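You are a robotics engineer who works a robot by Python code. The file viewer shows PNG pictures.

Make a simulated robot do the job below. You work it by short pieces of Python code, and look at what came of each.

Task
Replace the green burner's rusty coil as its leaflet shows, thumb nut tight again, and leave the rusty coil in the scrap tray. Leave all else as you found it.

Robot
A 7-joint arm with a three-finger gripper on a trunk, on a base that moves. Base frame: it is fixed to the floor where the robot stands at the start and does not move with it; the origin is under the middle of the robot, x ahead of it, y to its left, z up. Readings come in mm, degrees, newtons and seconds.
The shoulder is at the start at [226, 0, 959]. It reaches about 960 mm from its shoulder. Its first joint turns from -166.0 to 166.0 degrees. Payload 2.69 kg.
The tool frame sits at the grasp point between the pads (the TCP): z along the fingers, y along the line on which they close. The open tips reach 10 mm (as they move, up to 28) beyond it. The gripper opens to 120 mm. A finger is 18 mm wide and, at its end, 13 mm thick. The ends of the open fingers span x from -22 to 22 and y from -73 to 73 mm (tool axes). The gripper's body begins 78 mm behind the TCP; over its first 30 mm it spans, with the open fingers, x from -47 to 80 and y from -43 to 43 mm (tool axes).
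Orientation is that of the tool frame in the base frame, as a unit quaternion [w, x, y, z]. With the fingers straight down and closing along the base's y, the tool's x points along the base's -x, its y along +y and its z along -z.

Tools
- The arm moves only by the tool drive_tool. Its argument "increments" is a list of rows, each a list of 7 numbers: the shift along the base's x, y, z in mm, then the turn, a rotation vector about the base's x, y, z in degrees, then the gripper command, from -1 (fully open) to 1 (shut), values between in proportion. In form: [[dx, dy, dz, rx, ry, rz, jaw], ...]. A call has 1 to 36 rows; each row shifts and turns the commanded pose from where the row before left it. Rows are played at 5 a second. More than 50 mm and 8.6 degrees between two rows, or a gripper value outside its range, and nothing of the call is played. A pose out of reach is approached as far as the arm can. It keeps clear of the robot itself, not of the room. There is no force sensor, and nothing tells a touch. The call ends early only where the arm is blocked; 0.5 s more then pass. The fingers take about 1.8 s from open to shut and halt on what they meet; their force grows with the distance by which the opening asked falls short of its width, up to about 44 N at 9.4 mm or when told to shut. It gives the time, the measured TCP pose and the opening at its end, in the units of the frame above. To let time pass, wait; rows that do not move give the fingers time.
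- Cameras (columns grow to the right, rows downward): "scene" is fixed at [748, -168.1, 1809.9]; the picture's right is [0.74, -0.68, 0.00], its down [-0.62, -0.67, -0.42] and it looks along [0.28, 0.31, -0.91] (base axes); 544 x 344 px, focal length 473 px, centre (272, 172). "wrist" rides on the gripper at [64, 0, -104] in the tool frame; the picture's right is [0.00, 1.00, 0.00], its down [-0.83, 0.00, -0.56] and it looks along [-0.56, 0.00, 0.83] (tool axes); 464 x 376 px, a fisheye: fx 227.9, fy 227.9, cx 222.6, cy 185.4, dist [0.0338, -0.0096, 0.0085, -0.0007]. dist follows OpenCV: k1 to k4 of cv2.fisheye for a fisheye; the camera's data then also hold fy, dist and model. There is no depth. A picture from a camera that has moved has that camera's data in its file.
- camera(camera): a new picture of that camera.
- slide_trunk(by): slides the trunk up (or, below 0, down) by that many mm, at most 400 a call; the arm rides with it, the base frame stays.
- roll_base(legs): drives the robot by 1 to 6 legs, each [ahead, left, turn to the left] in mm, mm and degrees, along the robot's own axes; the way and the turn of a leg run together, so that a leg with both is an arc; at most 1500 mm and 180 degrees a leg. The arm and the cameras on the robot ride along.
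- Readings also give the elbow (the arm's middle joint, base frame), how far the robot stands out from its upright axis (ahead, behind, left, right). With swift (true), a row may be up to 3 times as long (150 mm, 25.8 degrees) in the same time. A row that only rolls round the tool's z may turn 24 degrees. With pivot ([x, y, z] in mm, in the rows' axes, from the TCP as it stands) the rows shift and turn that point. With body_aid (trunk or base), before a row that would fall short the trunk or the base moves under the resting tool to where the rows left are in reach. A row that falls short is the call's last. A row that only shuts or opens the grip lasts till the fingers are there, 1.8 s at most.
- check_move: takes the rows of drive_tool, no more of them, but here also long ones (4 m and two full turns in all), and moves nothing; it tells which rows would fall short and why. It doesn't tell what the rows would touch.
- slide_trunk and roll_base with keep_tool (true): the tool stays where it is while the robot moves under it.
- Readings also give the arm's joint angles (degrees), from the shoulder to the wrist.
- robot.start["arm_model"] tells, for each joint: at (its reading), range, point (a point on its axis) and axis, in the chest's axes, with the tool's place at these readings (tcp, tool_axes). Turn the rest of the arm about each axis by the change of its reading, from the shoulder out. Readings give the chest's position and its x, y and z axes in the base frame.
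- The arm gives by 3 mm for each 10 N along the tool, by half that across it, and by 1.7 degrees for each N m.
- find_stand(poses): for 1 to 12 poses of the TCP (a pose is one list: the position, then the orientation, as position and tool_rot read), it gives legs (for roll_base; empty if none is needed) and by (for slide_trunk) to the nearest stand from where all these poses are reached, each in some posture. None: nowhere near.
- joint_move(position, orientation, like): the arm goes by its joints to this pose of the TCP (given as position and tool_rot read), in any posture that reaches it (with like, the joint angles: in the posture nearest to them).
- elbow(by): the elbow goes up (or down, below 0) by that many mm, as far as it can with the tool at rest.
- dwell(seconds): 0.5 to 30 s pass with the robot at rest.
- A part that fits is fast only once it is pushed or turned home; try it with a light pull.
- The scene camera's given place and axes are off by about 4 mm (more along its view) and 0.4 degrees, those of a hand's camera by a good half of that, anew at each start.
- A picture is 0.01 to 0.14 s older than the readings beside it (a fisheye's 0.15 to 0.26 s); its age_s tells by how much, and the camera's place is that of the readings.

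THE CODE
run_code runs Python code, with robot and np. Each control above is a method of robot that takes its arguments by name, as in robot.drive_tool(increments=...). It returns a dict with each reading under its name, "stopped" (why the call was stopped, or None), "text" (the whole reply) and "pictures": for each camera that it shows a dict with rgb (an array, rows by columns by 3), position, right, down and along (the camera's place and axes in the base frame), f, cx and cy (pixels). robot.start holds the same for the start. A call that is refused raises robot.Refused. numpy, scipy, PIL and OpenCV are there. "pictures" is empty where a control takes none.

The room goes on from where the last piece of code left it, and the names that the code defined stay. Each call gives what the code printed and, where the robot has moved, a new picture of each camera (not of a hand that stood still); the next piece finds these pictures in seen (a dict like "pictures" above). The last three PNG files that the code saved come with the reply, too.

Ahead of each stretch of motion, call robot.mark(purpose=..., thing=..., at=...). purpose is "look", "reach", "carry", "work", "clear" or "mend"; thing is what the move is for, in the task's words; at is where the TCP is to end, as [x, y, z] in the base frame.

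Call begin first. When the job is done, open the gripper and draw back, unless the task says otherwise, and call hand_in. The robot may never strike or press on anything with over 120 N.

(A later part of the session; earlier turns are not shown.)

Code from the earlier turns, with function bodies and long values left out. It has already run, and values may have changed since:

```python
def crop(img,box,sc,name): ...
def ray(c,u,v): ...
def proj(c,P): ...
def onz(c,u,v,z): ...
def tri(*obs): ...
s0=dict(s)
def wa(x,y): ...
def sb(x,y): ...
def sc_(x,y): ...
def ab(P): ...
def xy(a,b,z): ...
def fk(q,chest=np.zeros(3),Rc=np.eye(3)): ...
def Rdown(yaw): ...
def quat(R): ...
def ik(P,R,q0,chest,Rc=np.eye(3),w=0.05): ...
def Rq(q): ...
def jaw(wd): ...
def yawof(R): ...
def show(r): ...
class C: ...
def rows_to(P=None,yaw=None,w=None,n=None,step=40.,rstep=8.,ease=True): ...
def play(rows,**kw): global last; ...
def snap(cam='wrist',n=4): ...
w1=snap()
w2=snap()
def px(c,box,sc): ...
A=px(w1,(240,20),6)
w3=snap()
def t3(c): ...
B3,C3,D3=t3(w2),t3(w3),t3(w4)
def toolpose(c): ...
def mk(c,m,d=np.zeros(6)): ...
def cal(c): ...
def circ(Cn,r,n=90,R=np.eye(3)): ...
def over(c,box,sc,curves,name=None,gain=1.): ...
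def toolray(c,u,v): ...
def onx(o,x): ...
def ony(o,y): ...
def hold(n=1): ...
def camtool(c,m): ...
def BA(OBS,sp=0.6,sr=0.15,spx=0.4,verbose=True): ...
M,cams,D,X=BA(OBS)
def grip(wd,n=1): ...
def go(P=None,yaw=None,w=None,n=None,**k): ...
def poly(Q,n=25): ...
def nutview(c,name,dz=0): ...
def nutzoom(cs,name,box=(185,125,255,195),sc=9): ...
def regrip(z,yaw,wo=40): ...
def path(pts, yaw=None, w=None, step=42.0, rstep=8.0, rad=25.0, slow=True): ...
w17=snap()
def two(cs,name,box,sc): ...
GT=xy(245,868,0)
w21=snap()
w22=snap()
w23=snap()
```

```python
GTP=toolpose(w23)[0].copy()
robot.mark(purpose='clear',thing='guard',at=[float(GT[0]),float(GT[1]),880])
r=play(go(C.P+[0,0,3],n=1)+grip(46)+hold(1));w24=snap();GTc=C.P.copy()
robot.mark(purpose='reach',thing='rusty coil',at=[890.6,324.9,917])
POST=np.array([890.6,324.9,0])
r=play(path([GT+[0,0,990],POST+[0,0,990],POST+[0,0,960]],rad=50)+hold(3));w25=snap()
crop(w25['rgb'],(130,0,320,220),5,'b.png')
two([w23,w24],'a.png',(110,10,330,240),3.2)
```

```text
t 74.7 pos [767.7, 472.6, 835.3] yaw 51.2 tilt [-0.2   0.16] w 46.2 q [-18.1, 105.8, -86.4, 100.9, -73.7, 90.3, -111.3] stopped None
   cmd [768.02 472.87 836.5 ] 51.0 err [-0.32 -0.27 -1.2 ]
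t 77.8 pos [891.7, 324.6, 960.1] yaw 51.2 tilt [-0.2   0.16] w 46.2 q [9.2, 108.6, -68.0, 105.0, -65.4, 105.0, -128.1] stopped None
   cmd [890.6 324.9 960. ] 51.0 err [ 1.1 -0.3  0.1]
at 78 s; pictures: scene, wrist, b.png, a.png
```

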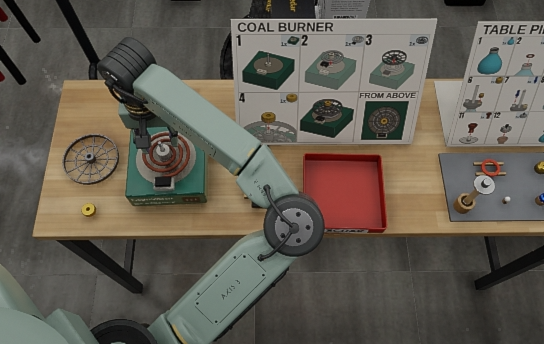

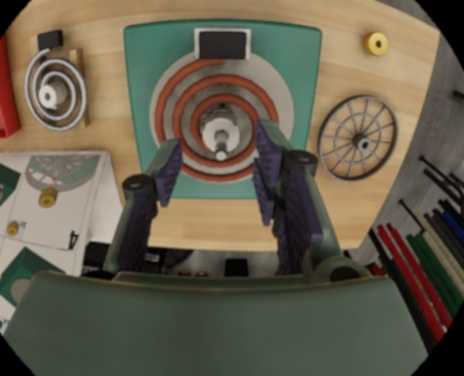

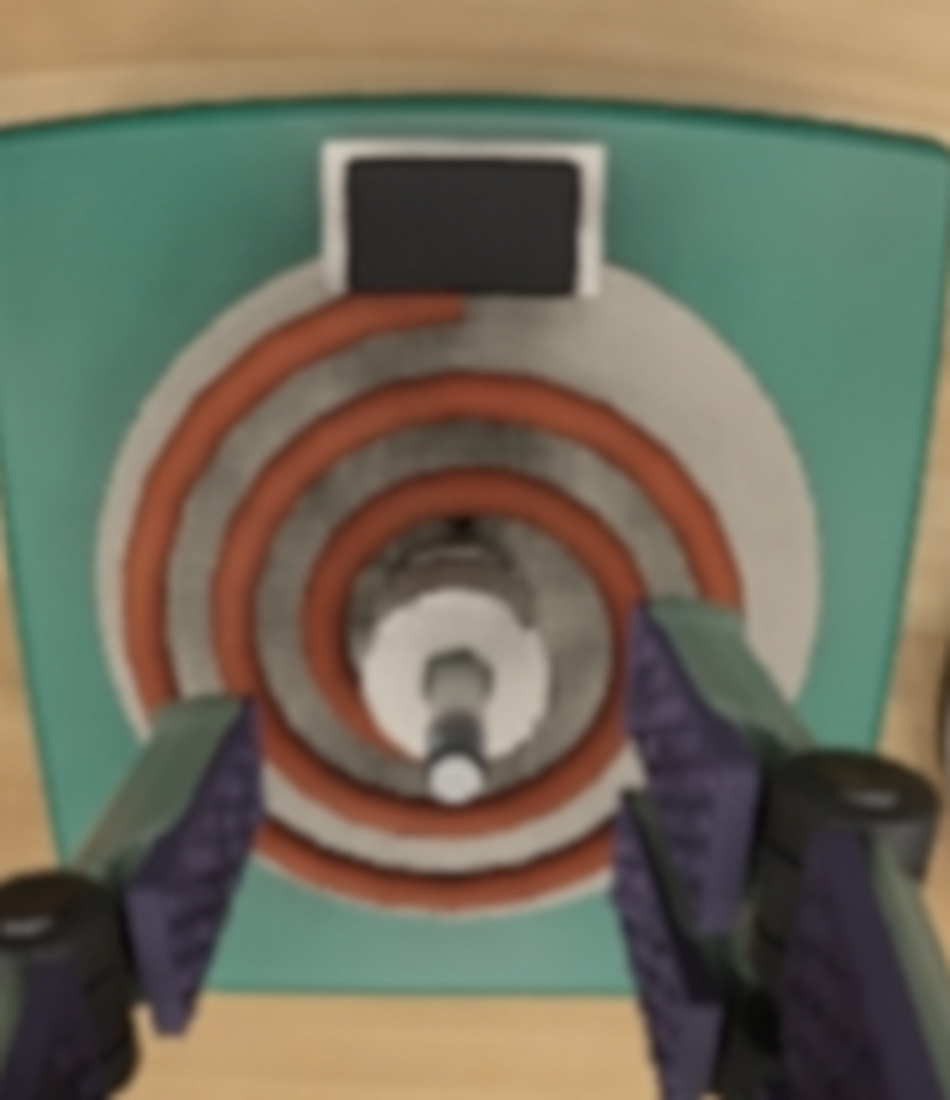

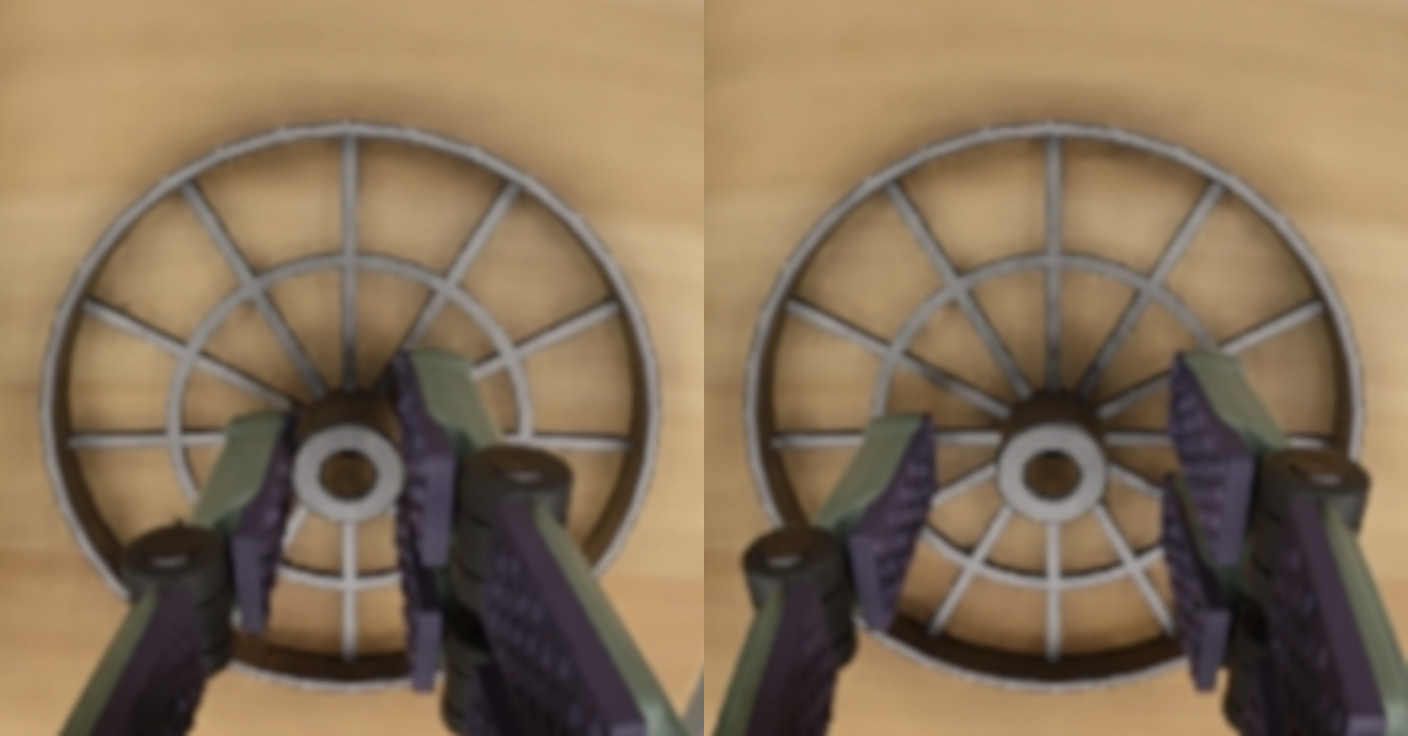

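```python
H=px(mk(w25,M),(130,0),5)
k=mk(w25,M)
for z in (870,875,880,885,890):
    f=[(ab(onz(*H(460,y),z))[1]) for y in (490,393,305,815,893)]
    print(z,np.array(f),'centre',((f[0]+f[1])/2+f[3])/2,((f[1]+f[2])/2+f[4])/2)
print('post',ab(POST))
for z in (895,900,905): print(z,'hub',ab(onz(*H(457,678),z)),np.linalg.norm(onz(*H(364,680),z)-onz(*H(550,680),z)),np.linalg.norm(onz(*H(423,680),z)-onz(*H(493,680),z)))
for z in (930,935,940): print(z,'post',ab(onz(*H(455,779),z)))
s2=snap('scene');crop(s2['rgb'],(120,115,215,210),10,'a.png')
```

```text
870 [819.9  803.15 788.36 883.01 900.84] centre 847.2693216506882 848.2971387429834
875 [818.84 802.52 788.1  880.33 897.71] centre 845.5058934711301 846.5073603233806
880 [817.78 801.88 787.85 877.65 894.57] centre 843.742465291572 844.7175819037777
885 [816.72 801.25 787.6  874.97 891.43] centre 841.9790371120139 842.9278034841749
890 [815.65 800.62 787.34 872.29 888.29] centre 840.2156089324558 841.138025064572
post [435.4  842.12   0.  ]
895 hub [434.48 844.93 895.  ] 29.59285970684232 11.119993936341922
900 hub [434.59 842.97 900.  ] 28.722634689035203 10.792992861855389
905 hub [434.69 841.02 905.  ] 27.852409671228177 10.465991787368822
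930 post [434.43 845.52 930.  ]
935 post [434.56 843.04 935.  ]
940 post [434.7  840.56 940.  ]
at 78 s; pictures: a.png
```

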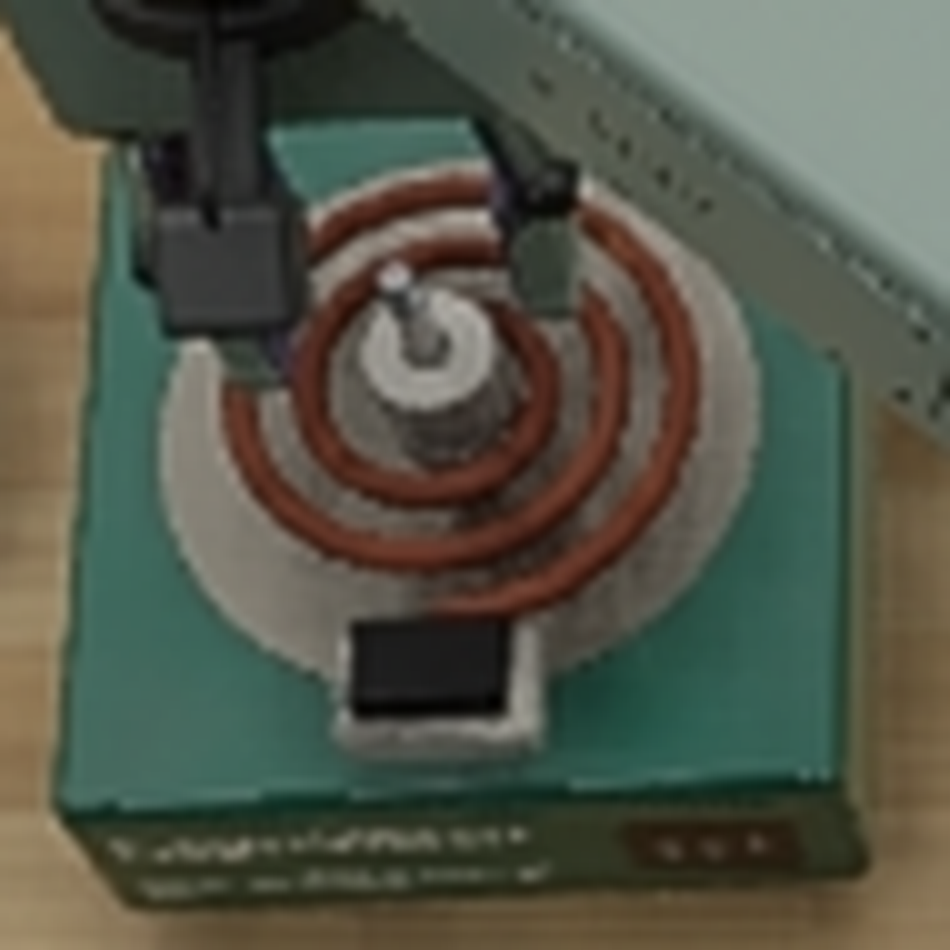

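```python
robot.mark(purpose='reach',thing='rusty coil',at=[890.6,324.9,921])
r=play(go([890.5,324.9,926],-39,n=11)+go([890.5,324.9,921.5],n=2)+hold(3));w26=snap();print(toolpose(w26)[0])
crop(w26['rgb'],(90,30,330,250),5,'b.png')
```

```text
t 81.1 pos [890.1, 324.0, 922.0] yaw -39.0 tilt [ 0.1 -0.4] w 46.2 q [11.1, 110.5, -74.0, 108.6, -65.3, 97.8, -38.7] stopped None
   cmd [890.5 324.9 921.5] -39 err [-0.4 -0.9  0.5]
[889.83 324.18 921.1 ]
at 81 s; pictures: scene, wrist, b.png
```

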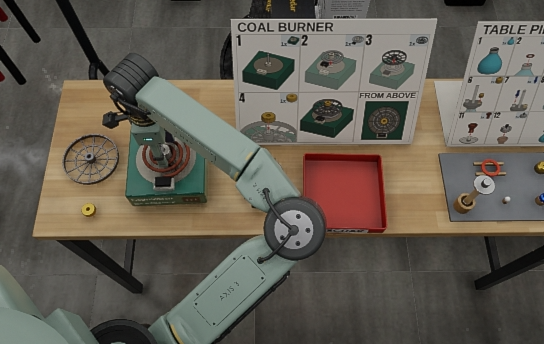

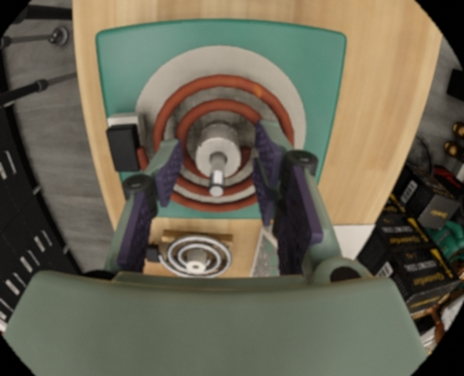

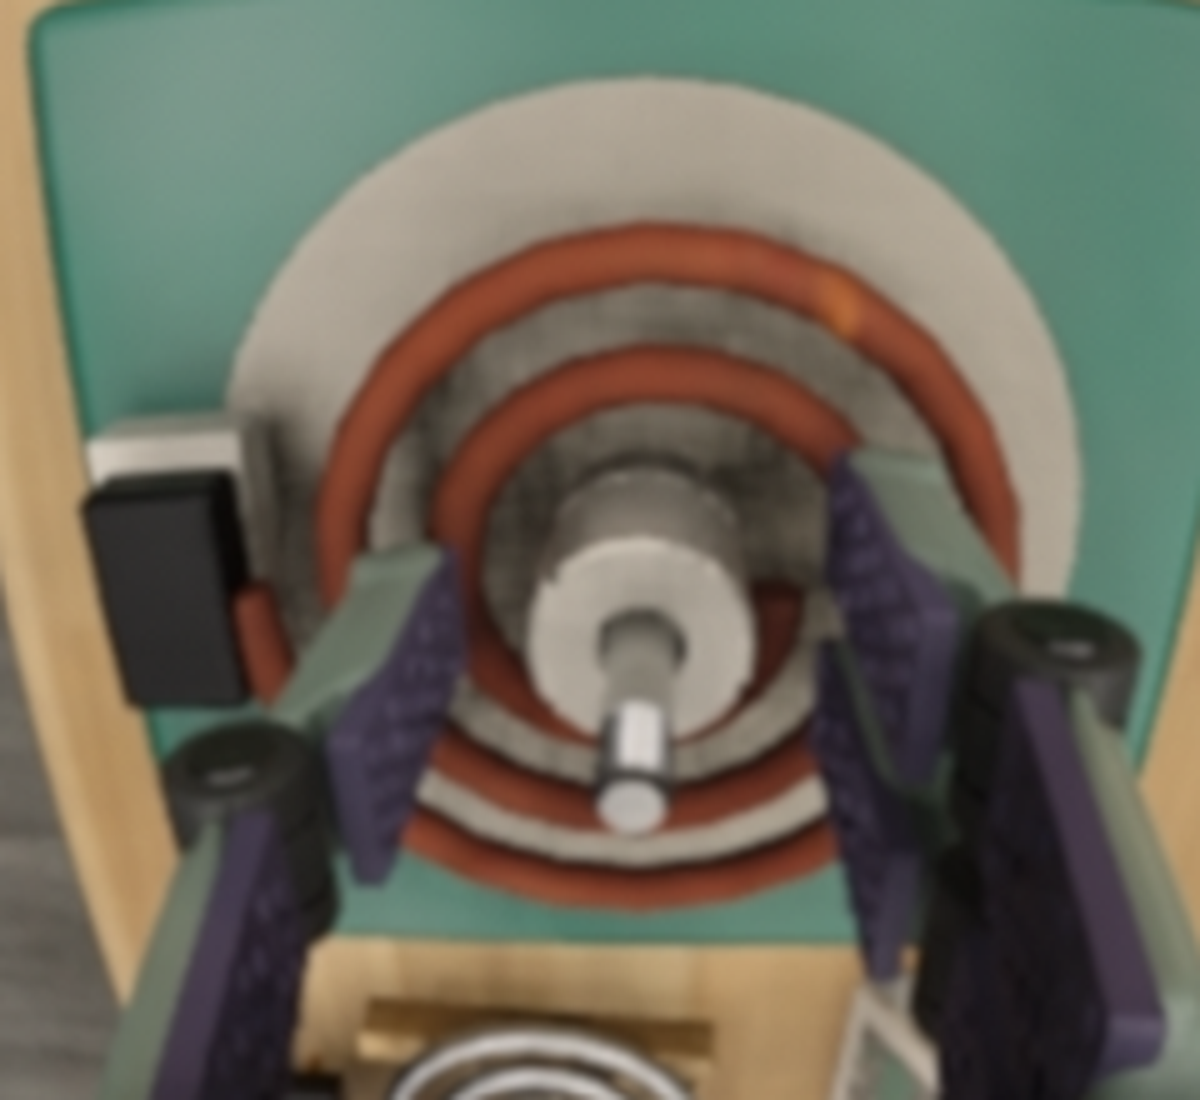

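```python
from scipy.ndimage import map_coordinates,gaussian_filter
def edges(c,P,ch,sign=0,L=3.,thr=3.):
    # P: dense 3D polyline; returns subpixel edge points along normals
    p=proj(c,P);t=np.gradient(p,axis=0);t/=np.linalg.norm(t,axis=1)[:,None];n=np.c_[t[:,1],-t[:,0]]
    img=c['rgb'].astype(float)@np.array(ch,float)
    s=np.arange(-L,L+.01,.1);out=[]
    for i in range(len(p)):
        q=p[i]+s[:,None]*n[i]
        if q.min()<1 or q[:,0].max()>img.shape[1]-2 or q[:,1].max()>img.shape[0]-2: continue
        v=np.mean([map_coordinates(img,[(q+o*t[i])[:,1],(q+o*t[i])[:,0]],order=3 if 0 else 1) for o in (-.7,0,.7)],0)
        g=gaussian_filter(v,5,order=1,mode='nearest')*10
        g=np.abs(g) if sign==0 else g*sign
        j=np.argmax(g)
        if 4<j<len(s)-5 and g[j]>thr: out.append((i,*q[j],*n[i],g[j]))
    return np.array(out)
J=px(w26,(90,30),5);H5=px(w25,(130,0),5)
print('hub',tri((mk(w25,M),)+H5(457,678)[1:],(mk(w26,M),)+J(641,643)[1:]))
print('post',tri((mk(w25,M),)+H5(455,779)[1:],(mk(w26,M),)+J(632,806)[1:]))
k=mk(w26,M)
for z in (875,880,885,890):
    f=np.array([(ab(onz(k,*J(645,y)[1:],z))[0]) for y in (373,253,805,888)]);print(z,f,np.mean(f))
two([w17,w25],'a.png',(0,0,464,290),1.6)
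crop(w26['rgb'],(0,0,464,290),3,'b.png')
crop(w25['rgb'],(0,0,464,290),3,'c.png')
```

```text
hub (array([889.47, 324.95, 903.55]), [0.2, 0.2])
post (array([889.5 , 325.07, 937.51]), [0.3, 0.3])
875 [408.35 392.14 478.68 496.19] 443.83875779856
880 [407.11 391.43 475.11 492.04] 441.42132157507615
885 [405.87 390.73 471.54 487.88] 439.00388535159226
890 [404.63 390.02 467.96 483.73] 436.5864491281084
at 81 s; pictures: a.png, b.png, c.png
```

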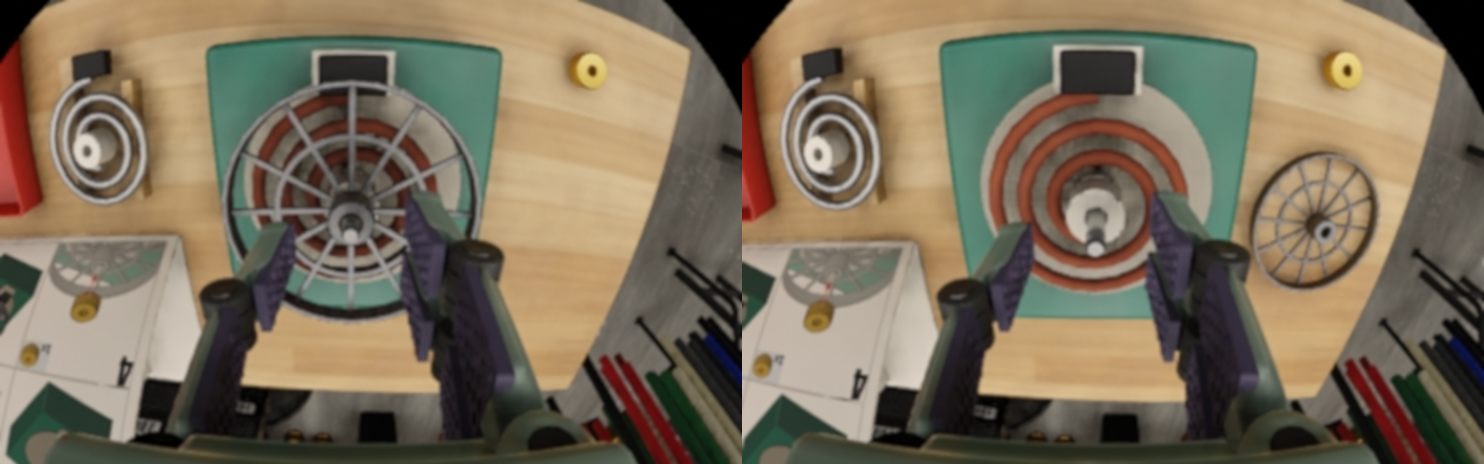

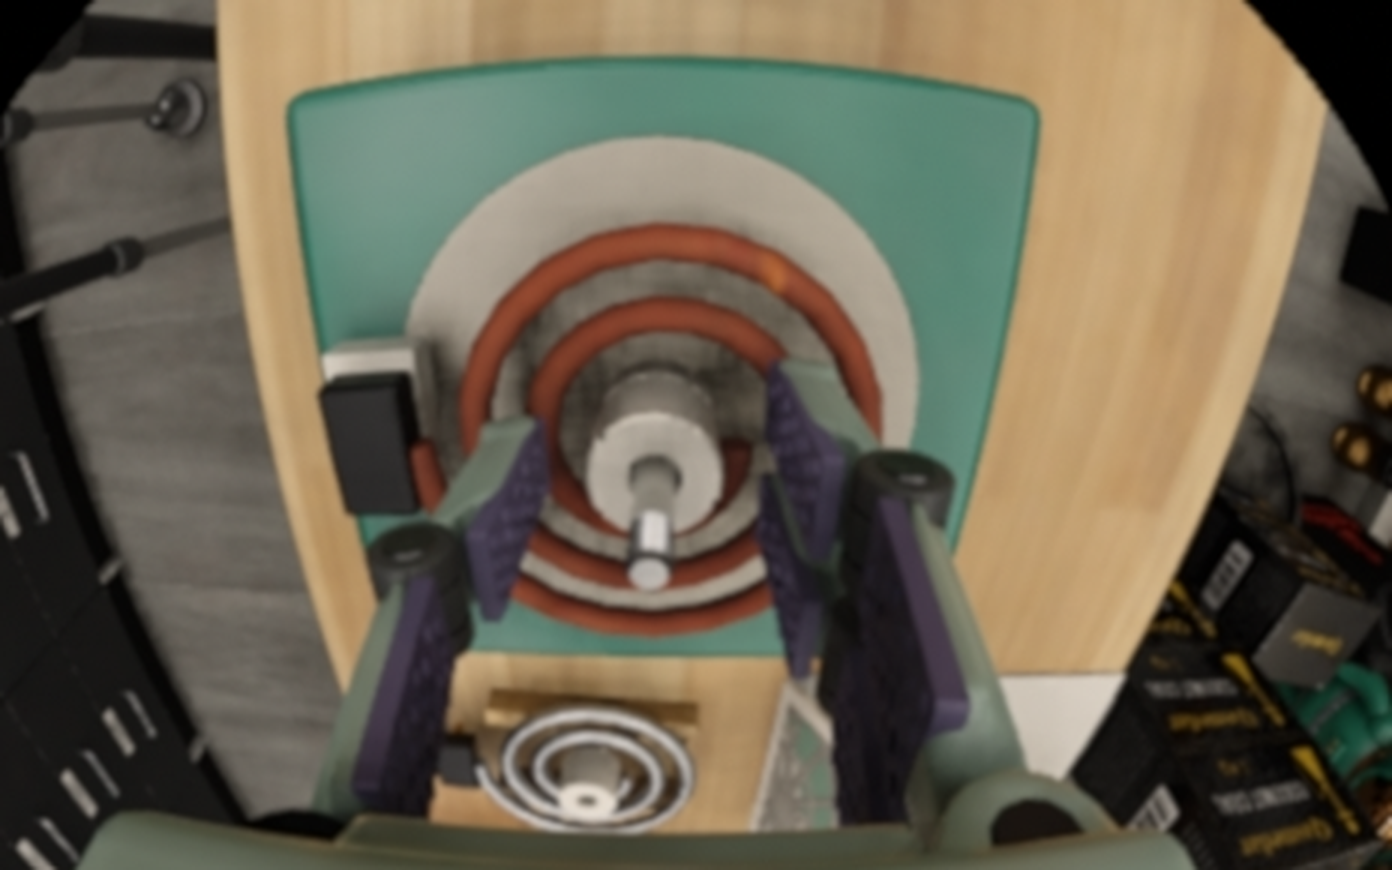

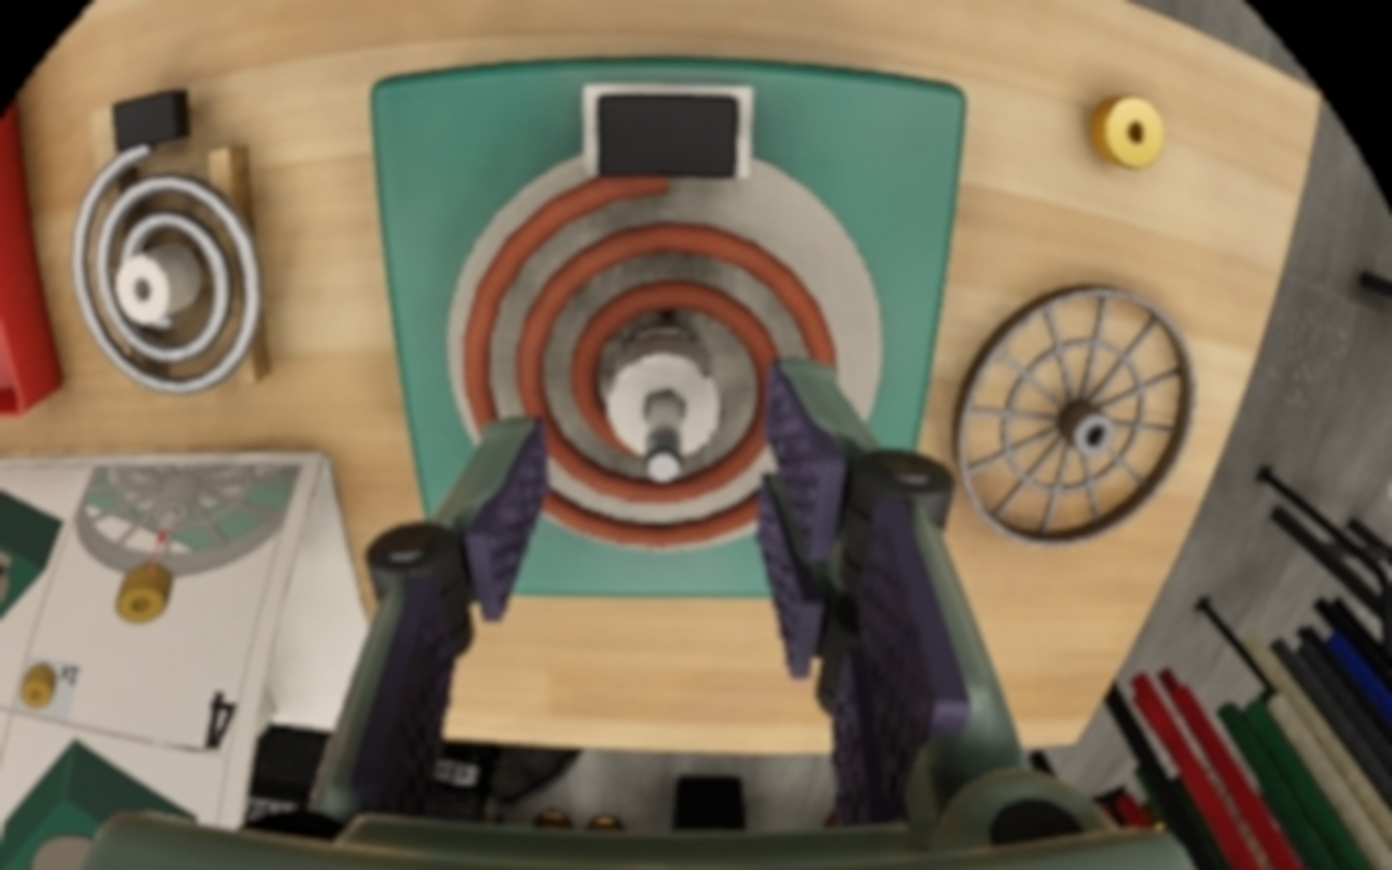

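```python
r=play(grip(0)+hold(2));w27=snap();CP=toolpose(w27)[0].copy();CPc=C.P.copy();print(CP)
robot.mark(purpose='work',thing='rusty coil',at=[890.5,324.9,935])
r=play(go(C.P+[0,0,5],n=3)+hold(2));w28=snap();print(toolpose(w28)[0])
two([w27,w28],'a.png',(90,30,330,250),3.2)
```

```text
t 82.7 pos [889.9, 323.6, 922.0] yaw -39.0 tilt [ 0.1 -0.4] w 27.3 q [11.1, 110.5, -74.1, 108.6, -65.2, 97.9, -38.7] stopped None
   cmd [890.5 324.9 921.5] -39 err [-0.6 -1.3  0.5]
[889.62 323.79 921.11]
t 83.8 pos [889.9, 323.7, 922.0] yaw -39.0 tilt [-0.05 -0.47] w 27.3 q [11.1, 110.6, -74.0, 108.7, -65.1, 97.9, -38.6] stopped None
   cmd [890.5 324.9 926.5] -39 err [-0.6 -1.2 -4.5]
[889.84 323.92 921.82]
at 84 s; pictures: scene, wrist, a.png
```

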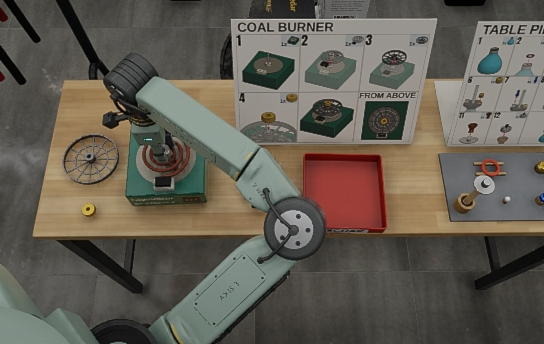

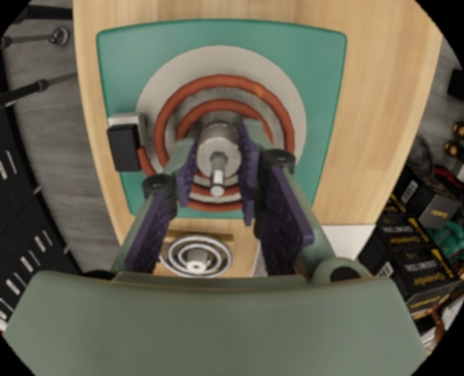

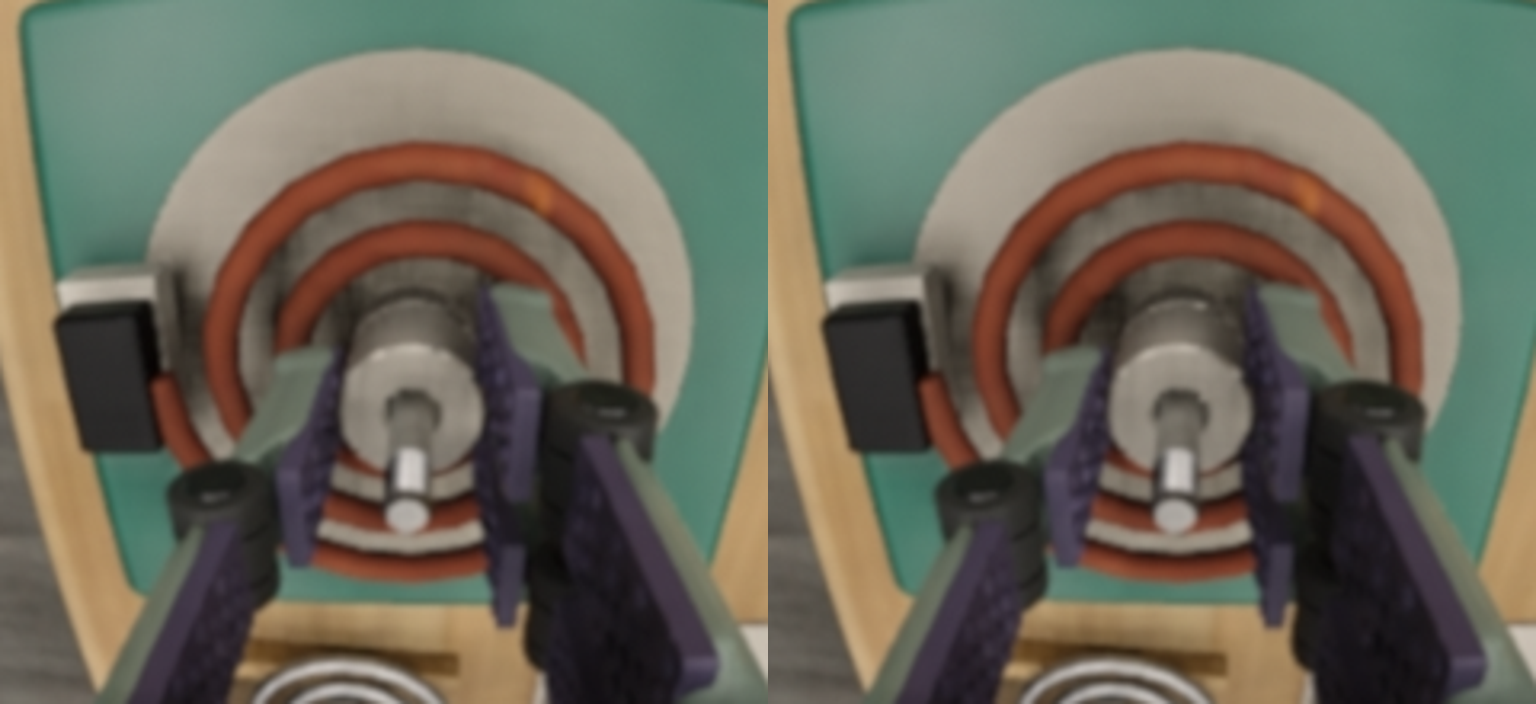

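```python
r=play(go(C.P+[0,0,3.5],n=2)+hold(2));w29=snap();print(toolpose(w29)[0])
two([w27,w29],'a.png',(90,30,330,250),3.2)
```

```text
t 84.7 pos [890.6, 324.3, 928.5] yaw -38.9 tilt [-0.11 -0.32] w 27.3 q [10.9, 111.1, -73.5, 107.7, -64.6, 98.5, -39.1] stopped None
   cmd [890.5 324.9 930. ] -39 err [ 0.1 -0.6 -1.5]
[890.47 324.69 929.34]
at 85 s; pictures: scene, wrist, a.png
```

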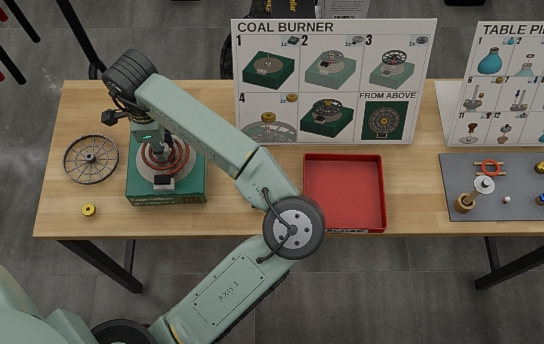

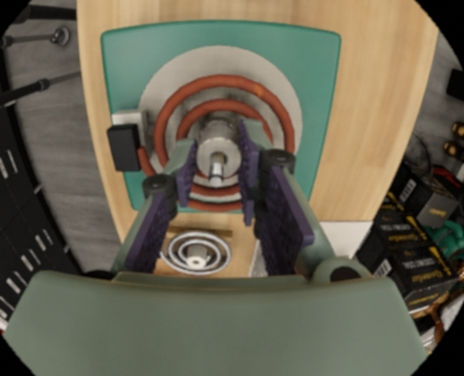

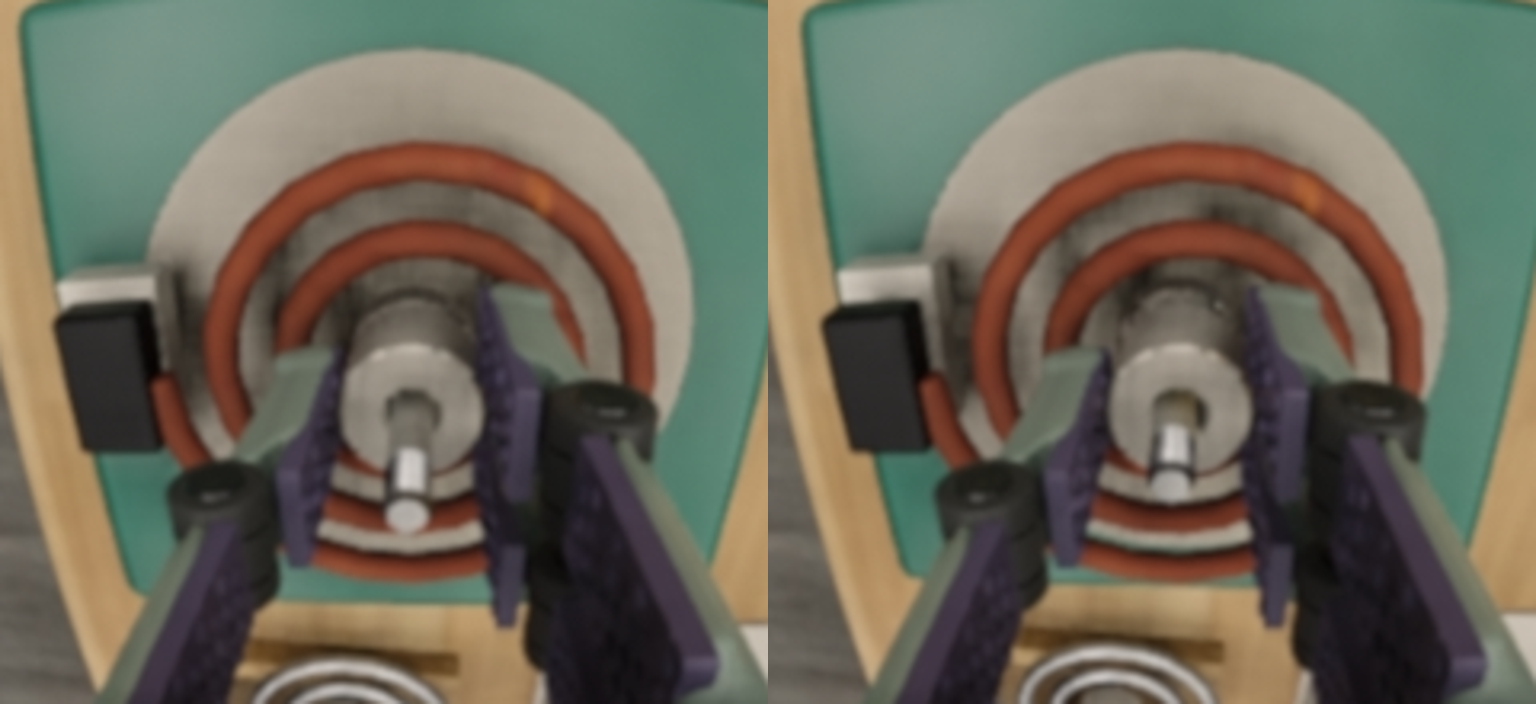

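```python
cs=cal(s0)
print(tri((cal(w3),)+C3(1290,345)[1:],(cal(w2),)+B3(698,748)[1:],(cs,)+sc_(760,572)[1:]))
for z in (825,835): print([ab(onz(cs,*sc_(*p)[1:],z)).round() for p in [(760,572),(965,572),(952,386),(759,384)]])
print('leaflet',[ab(onz(cs,*sc_(*p)[1:],800)).round() for p in [(594,361),(1030,360)]])
robot.mark(purpose='carry',thing='rusty coil',at=[float(x) for x in xy(826,785,850)])
r=play(go([890.5,324.6,1000],n=5)+hold(2));w30=snap();print(toolpose(w30)[0])
two([w27,w30],'a.png',(90,30,330,250),3.2)
```

```text
(array([1020.55,   10.81,  814.36]), [13.4, 12.8, 1.5])
[array([742., 694., 825.]), array([920., 697., 825.]), array([924., 878., 825.]), array([744., 877., 825.])]
[array([741., 691., 835.]), array([918., 694., 835.]), array([921., 873., 835.]), array([743., 872., 835.])]
leaflet [array([587., 912., 800.]), array([1009.,  920.,  800.])]
t 86.2 pos [890.0, 323.8, 997.9] yaw -38.9 tilt [-0.01 -0.36] w 27.3 q [9.8, 115.9, -68.3, 100.6, -59.6, 104.6, -41.1] stopped None
   cmd [ 890.5  324.6 1000. ] -39 err [-0.5 -0.8 -2.1]
[890.03 323.75 998.44]
at 86 s; pictures: scene, wrist, a.png
```

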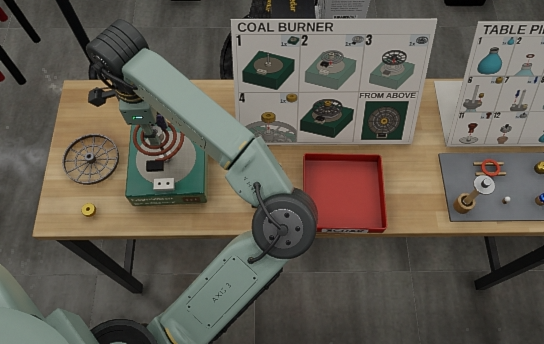

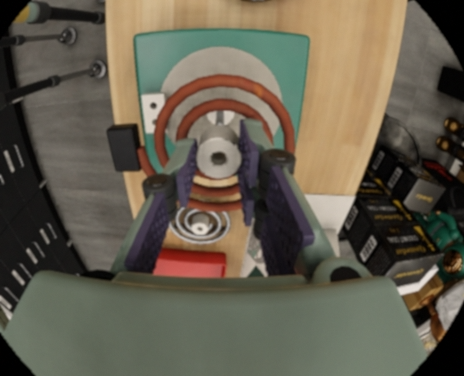

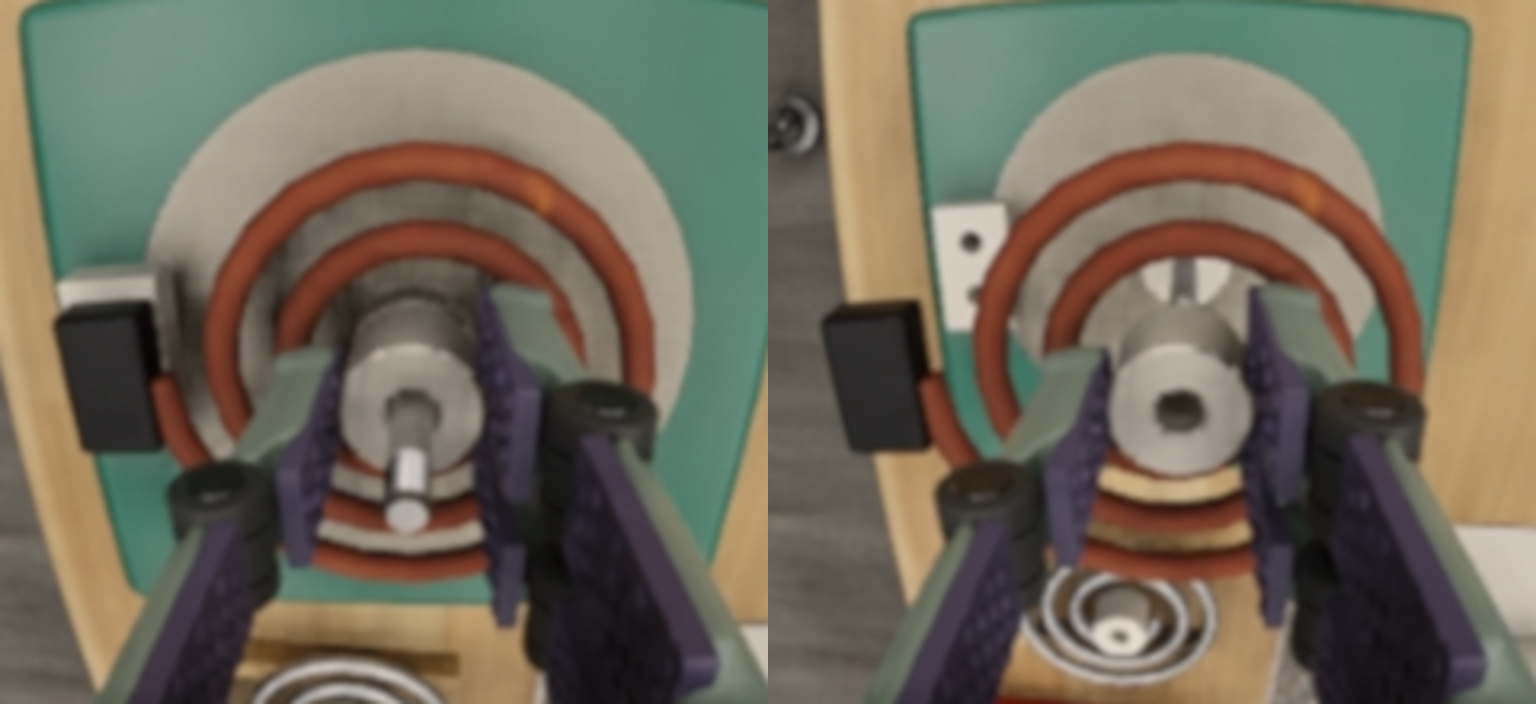

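```python
TR=xy(831,793,0)
rows=path([xy(560,815,1005),TR+[0,0,985],TR+[0,0,875]],rad=70)
print(robot.check_move(increments=rows)['text'])
r=play(rows+hold(2));w31=snap();print(r['elbow'])
crop(w31['rgb'],(0,0,464,290),3,'b.png')
```

```text
every row is in reach
t 89.9 pos [1149.3, 20.9, 876.7] yaw -38.9 tilt [ 0.14 -0.29] w 27.3 q [43.0, 103.1, -81.1, 87.3, -77.4, 99.4, -94.6] stopped None
   cmd [1148.47   20.9   875.  ] -39.0 err [0.83 0.   1.7 ]
[880.5, -209.9, 1047.6]
at 90 s; pictures: scene, wrist, b.png
```

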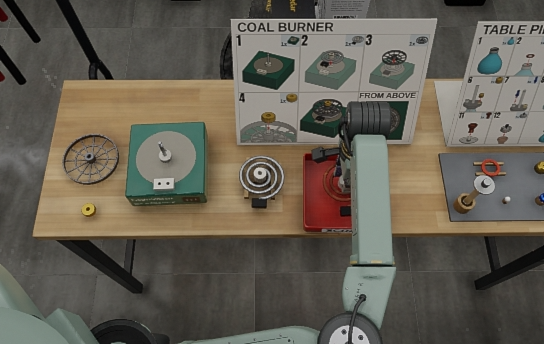

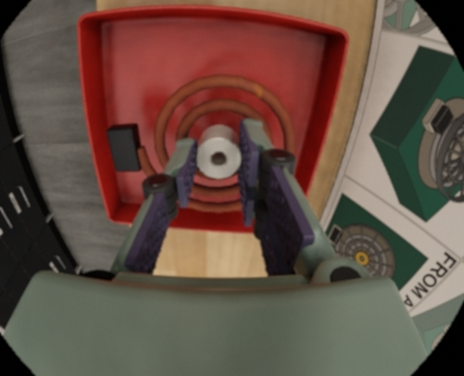

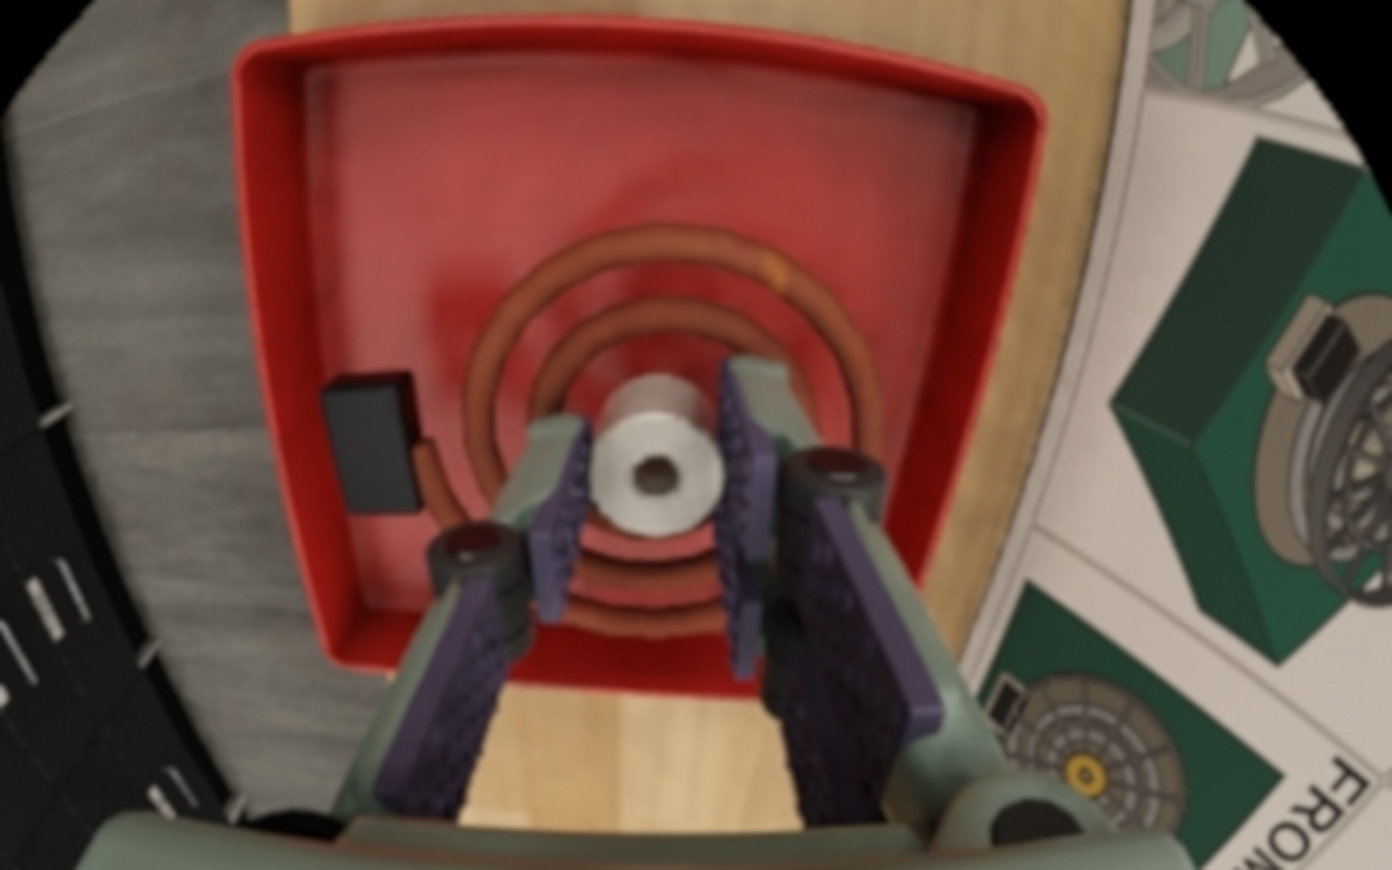

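```python
def zt(): return toolpose(snap(n=1))[0][2]
r=play(go(C.P+[0,0,-21],n=4)+hold(1));z0=zt()
for i in range(5):
    if z0-C.P[2]>2.5: break
    r=play(go(C.P+[0,0,-4],n=1)+hold(1));z1=zt();print(z1)
    if z0-z1<2.0: break
    z0=z1
w32=snap();two([w31,w32],'a.png',(90,30,330,250),3.2)
```

```text
t 91.0 pos [1149.9, 21.2, 854.9] yaw -39.0 tilt [ 0.03 -0.25] w 27.3 q [43.4, 101.5, -82.6, 88.5, -78.7, 97.7, -94.2] stopped None
   cmd [1148.47   20.9   854.  ] -39.0 err [1.43 0.3  0.9 ]
t 91.5 pos [1148.8, 22.4, 852.7] yaw -38.9 tilt [-0.08 -0.58] w 27.3 q [43.1, 101.5, -82.8, 88.6, -78.9, 97.8, -94.1] stopped None
   cmd [1148.47   20.9   850.  ] -39.0 err [0.33 1.5  2.7 ]
852.1744435350515
t 92.0 pos [1148.0, 21.9, 851.1] yaw -38.9 tilt [-0.16 -0.79] w 27.3 q [43.0, 101.4, -83.0, 88.7, -79.1, 97.8, -94.0] stopped None
   cmd [1148.47   20.9   846.  ] -39.0 err [-0.47  1.    5.1 ]
851.170947956635
at 92 s; pictures: scene, wrist, a.png
```

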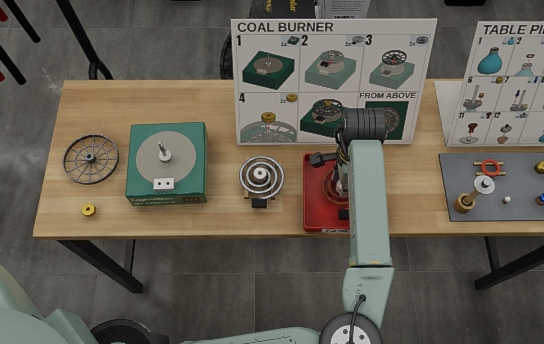

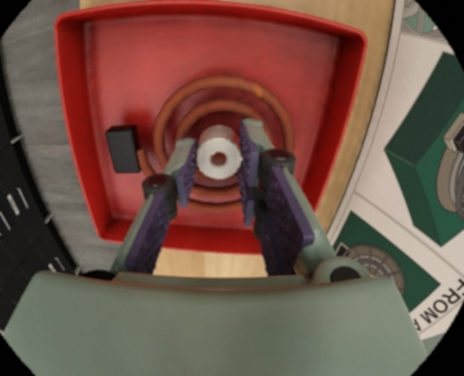

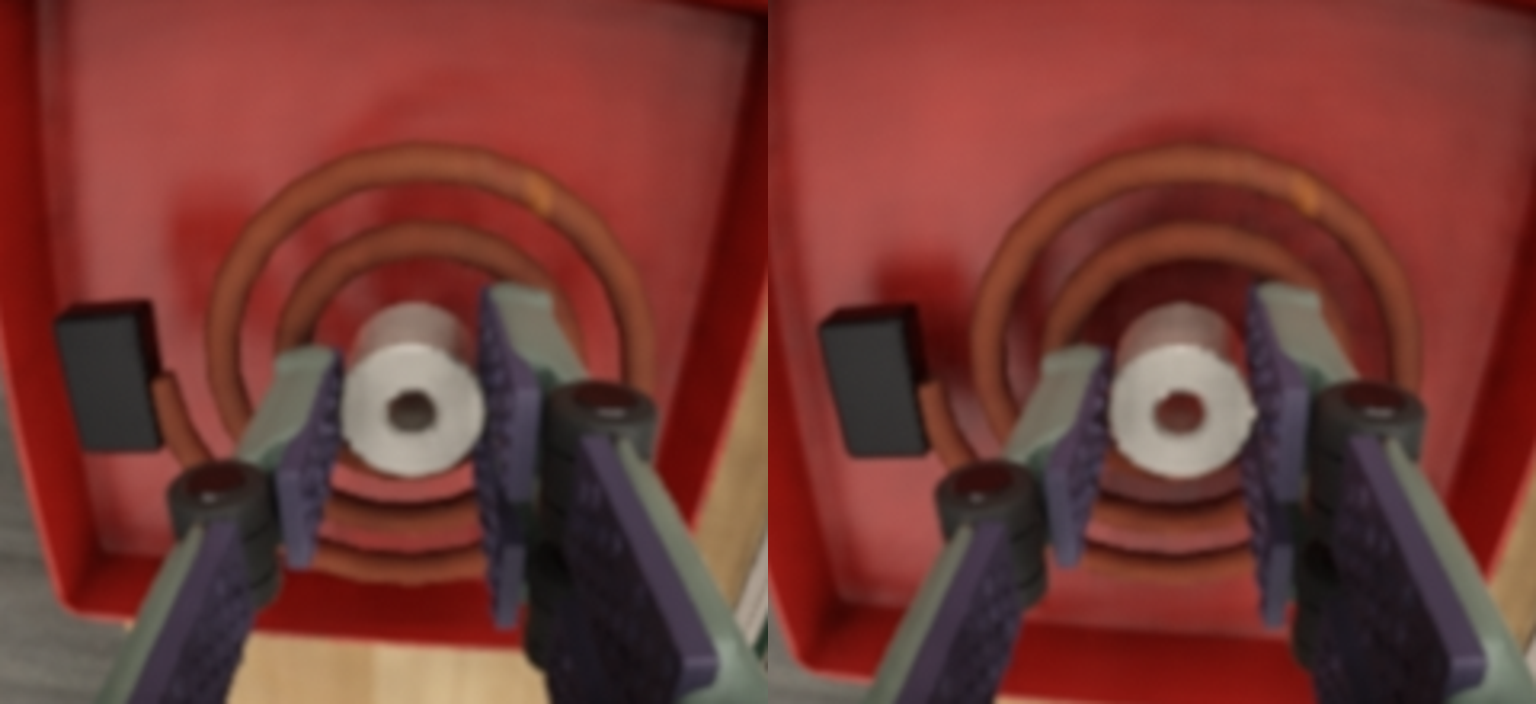

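```python
print(tri((mk(w25,M),143/3-.5,290/3-.5),(mk(w26,M),589/3-.5,801/3-.5),(mk(w30,M),90+(1120-768)/3.2-.5,30+636/3.2-.5),(cal(w3),)+C3(1116,174)[1:],(cal(w1),)+A(281,797)[1:]))
print('yaw of plug',onz(cs,*sb(1010,648)[1:],822)-onz(cs,*sb(1014,440)[1:],834))
robot.mark(purpose='clear',thing='rusty coil',at=[float(TR[0]),float(TR[1]),900])
r=play(go(C.P+[0,0,5],n=1)+grip(50)+hold(1))
NC=np.array([1030.4,169.3,0])
robot.mark(purpose='reach',thing='new coil',at=[1030.4,169.3,853])
r=play(path([TR+[0,0,915],NC+[0,0,915],NC+[0,0,885]],yaw=-43,rad=40)+hold(3));w33=snap()
crop(w33['rgb'],(90,30,330,250),5,'b.png')
```

```text
(array([1029.55,  168.86,  833.98]), [1.0, 0.7, 1.5, 1.7, 0.3])
yaw of plug [-45.56 -49.61 -12.  ]
t 93.1 pos [1148.8, 20.0, 850.1] yaw -38.9 tilt [-0.04 -0.11] w 50.6 q [43.6, 101.2, -82.7, 88.9, -78.9, 97.4, -94.2] stopped None
   cmd [1148.47   20.9   851.  ] -39.0 err [ 0.33 -0.9  -0.9 ]
t 95.6 pos [1030.5, 167.5, 884.5] yaw -43.1 tilt [0.19 0.17] w 50.6 q [35.4, 108.2, -79.1, 106.3, -69.5, 94.7, -63.3] stopped None
   cmd [1030.4  169.3  885. ] -43.0 err [ 0.1 -1.8 -0.5]
at 96 s; pictures: scene, wrist, b.png
```

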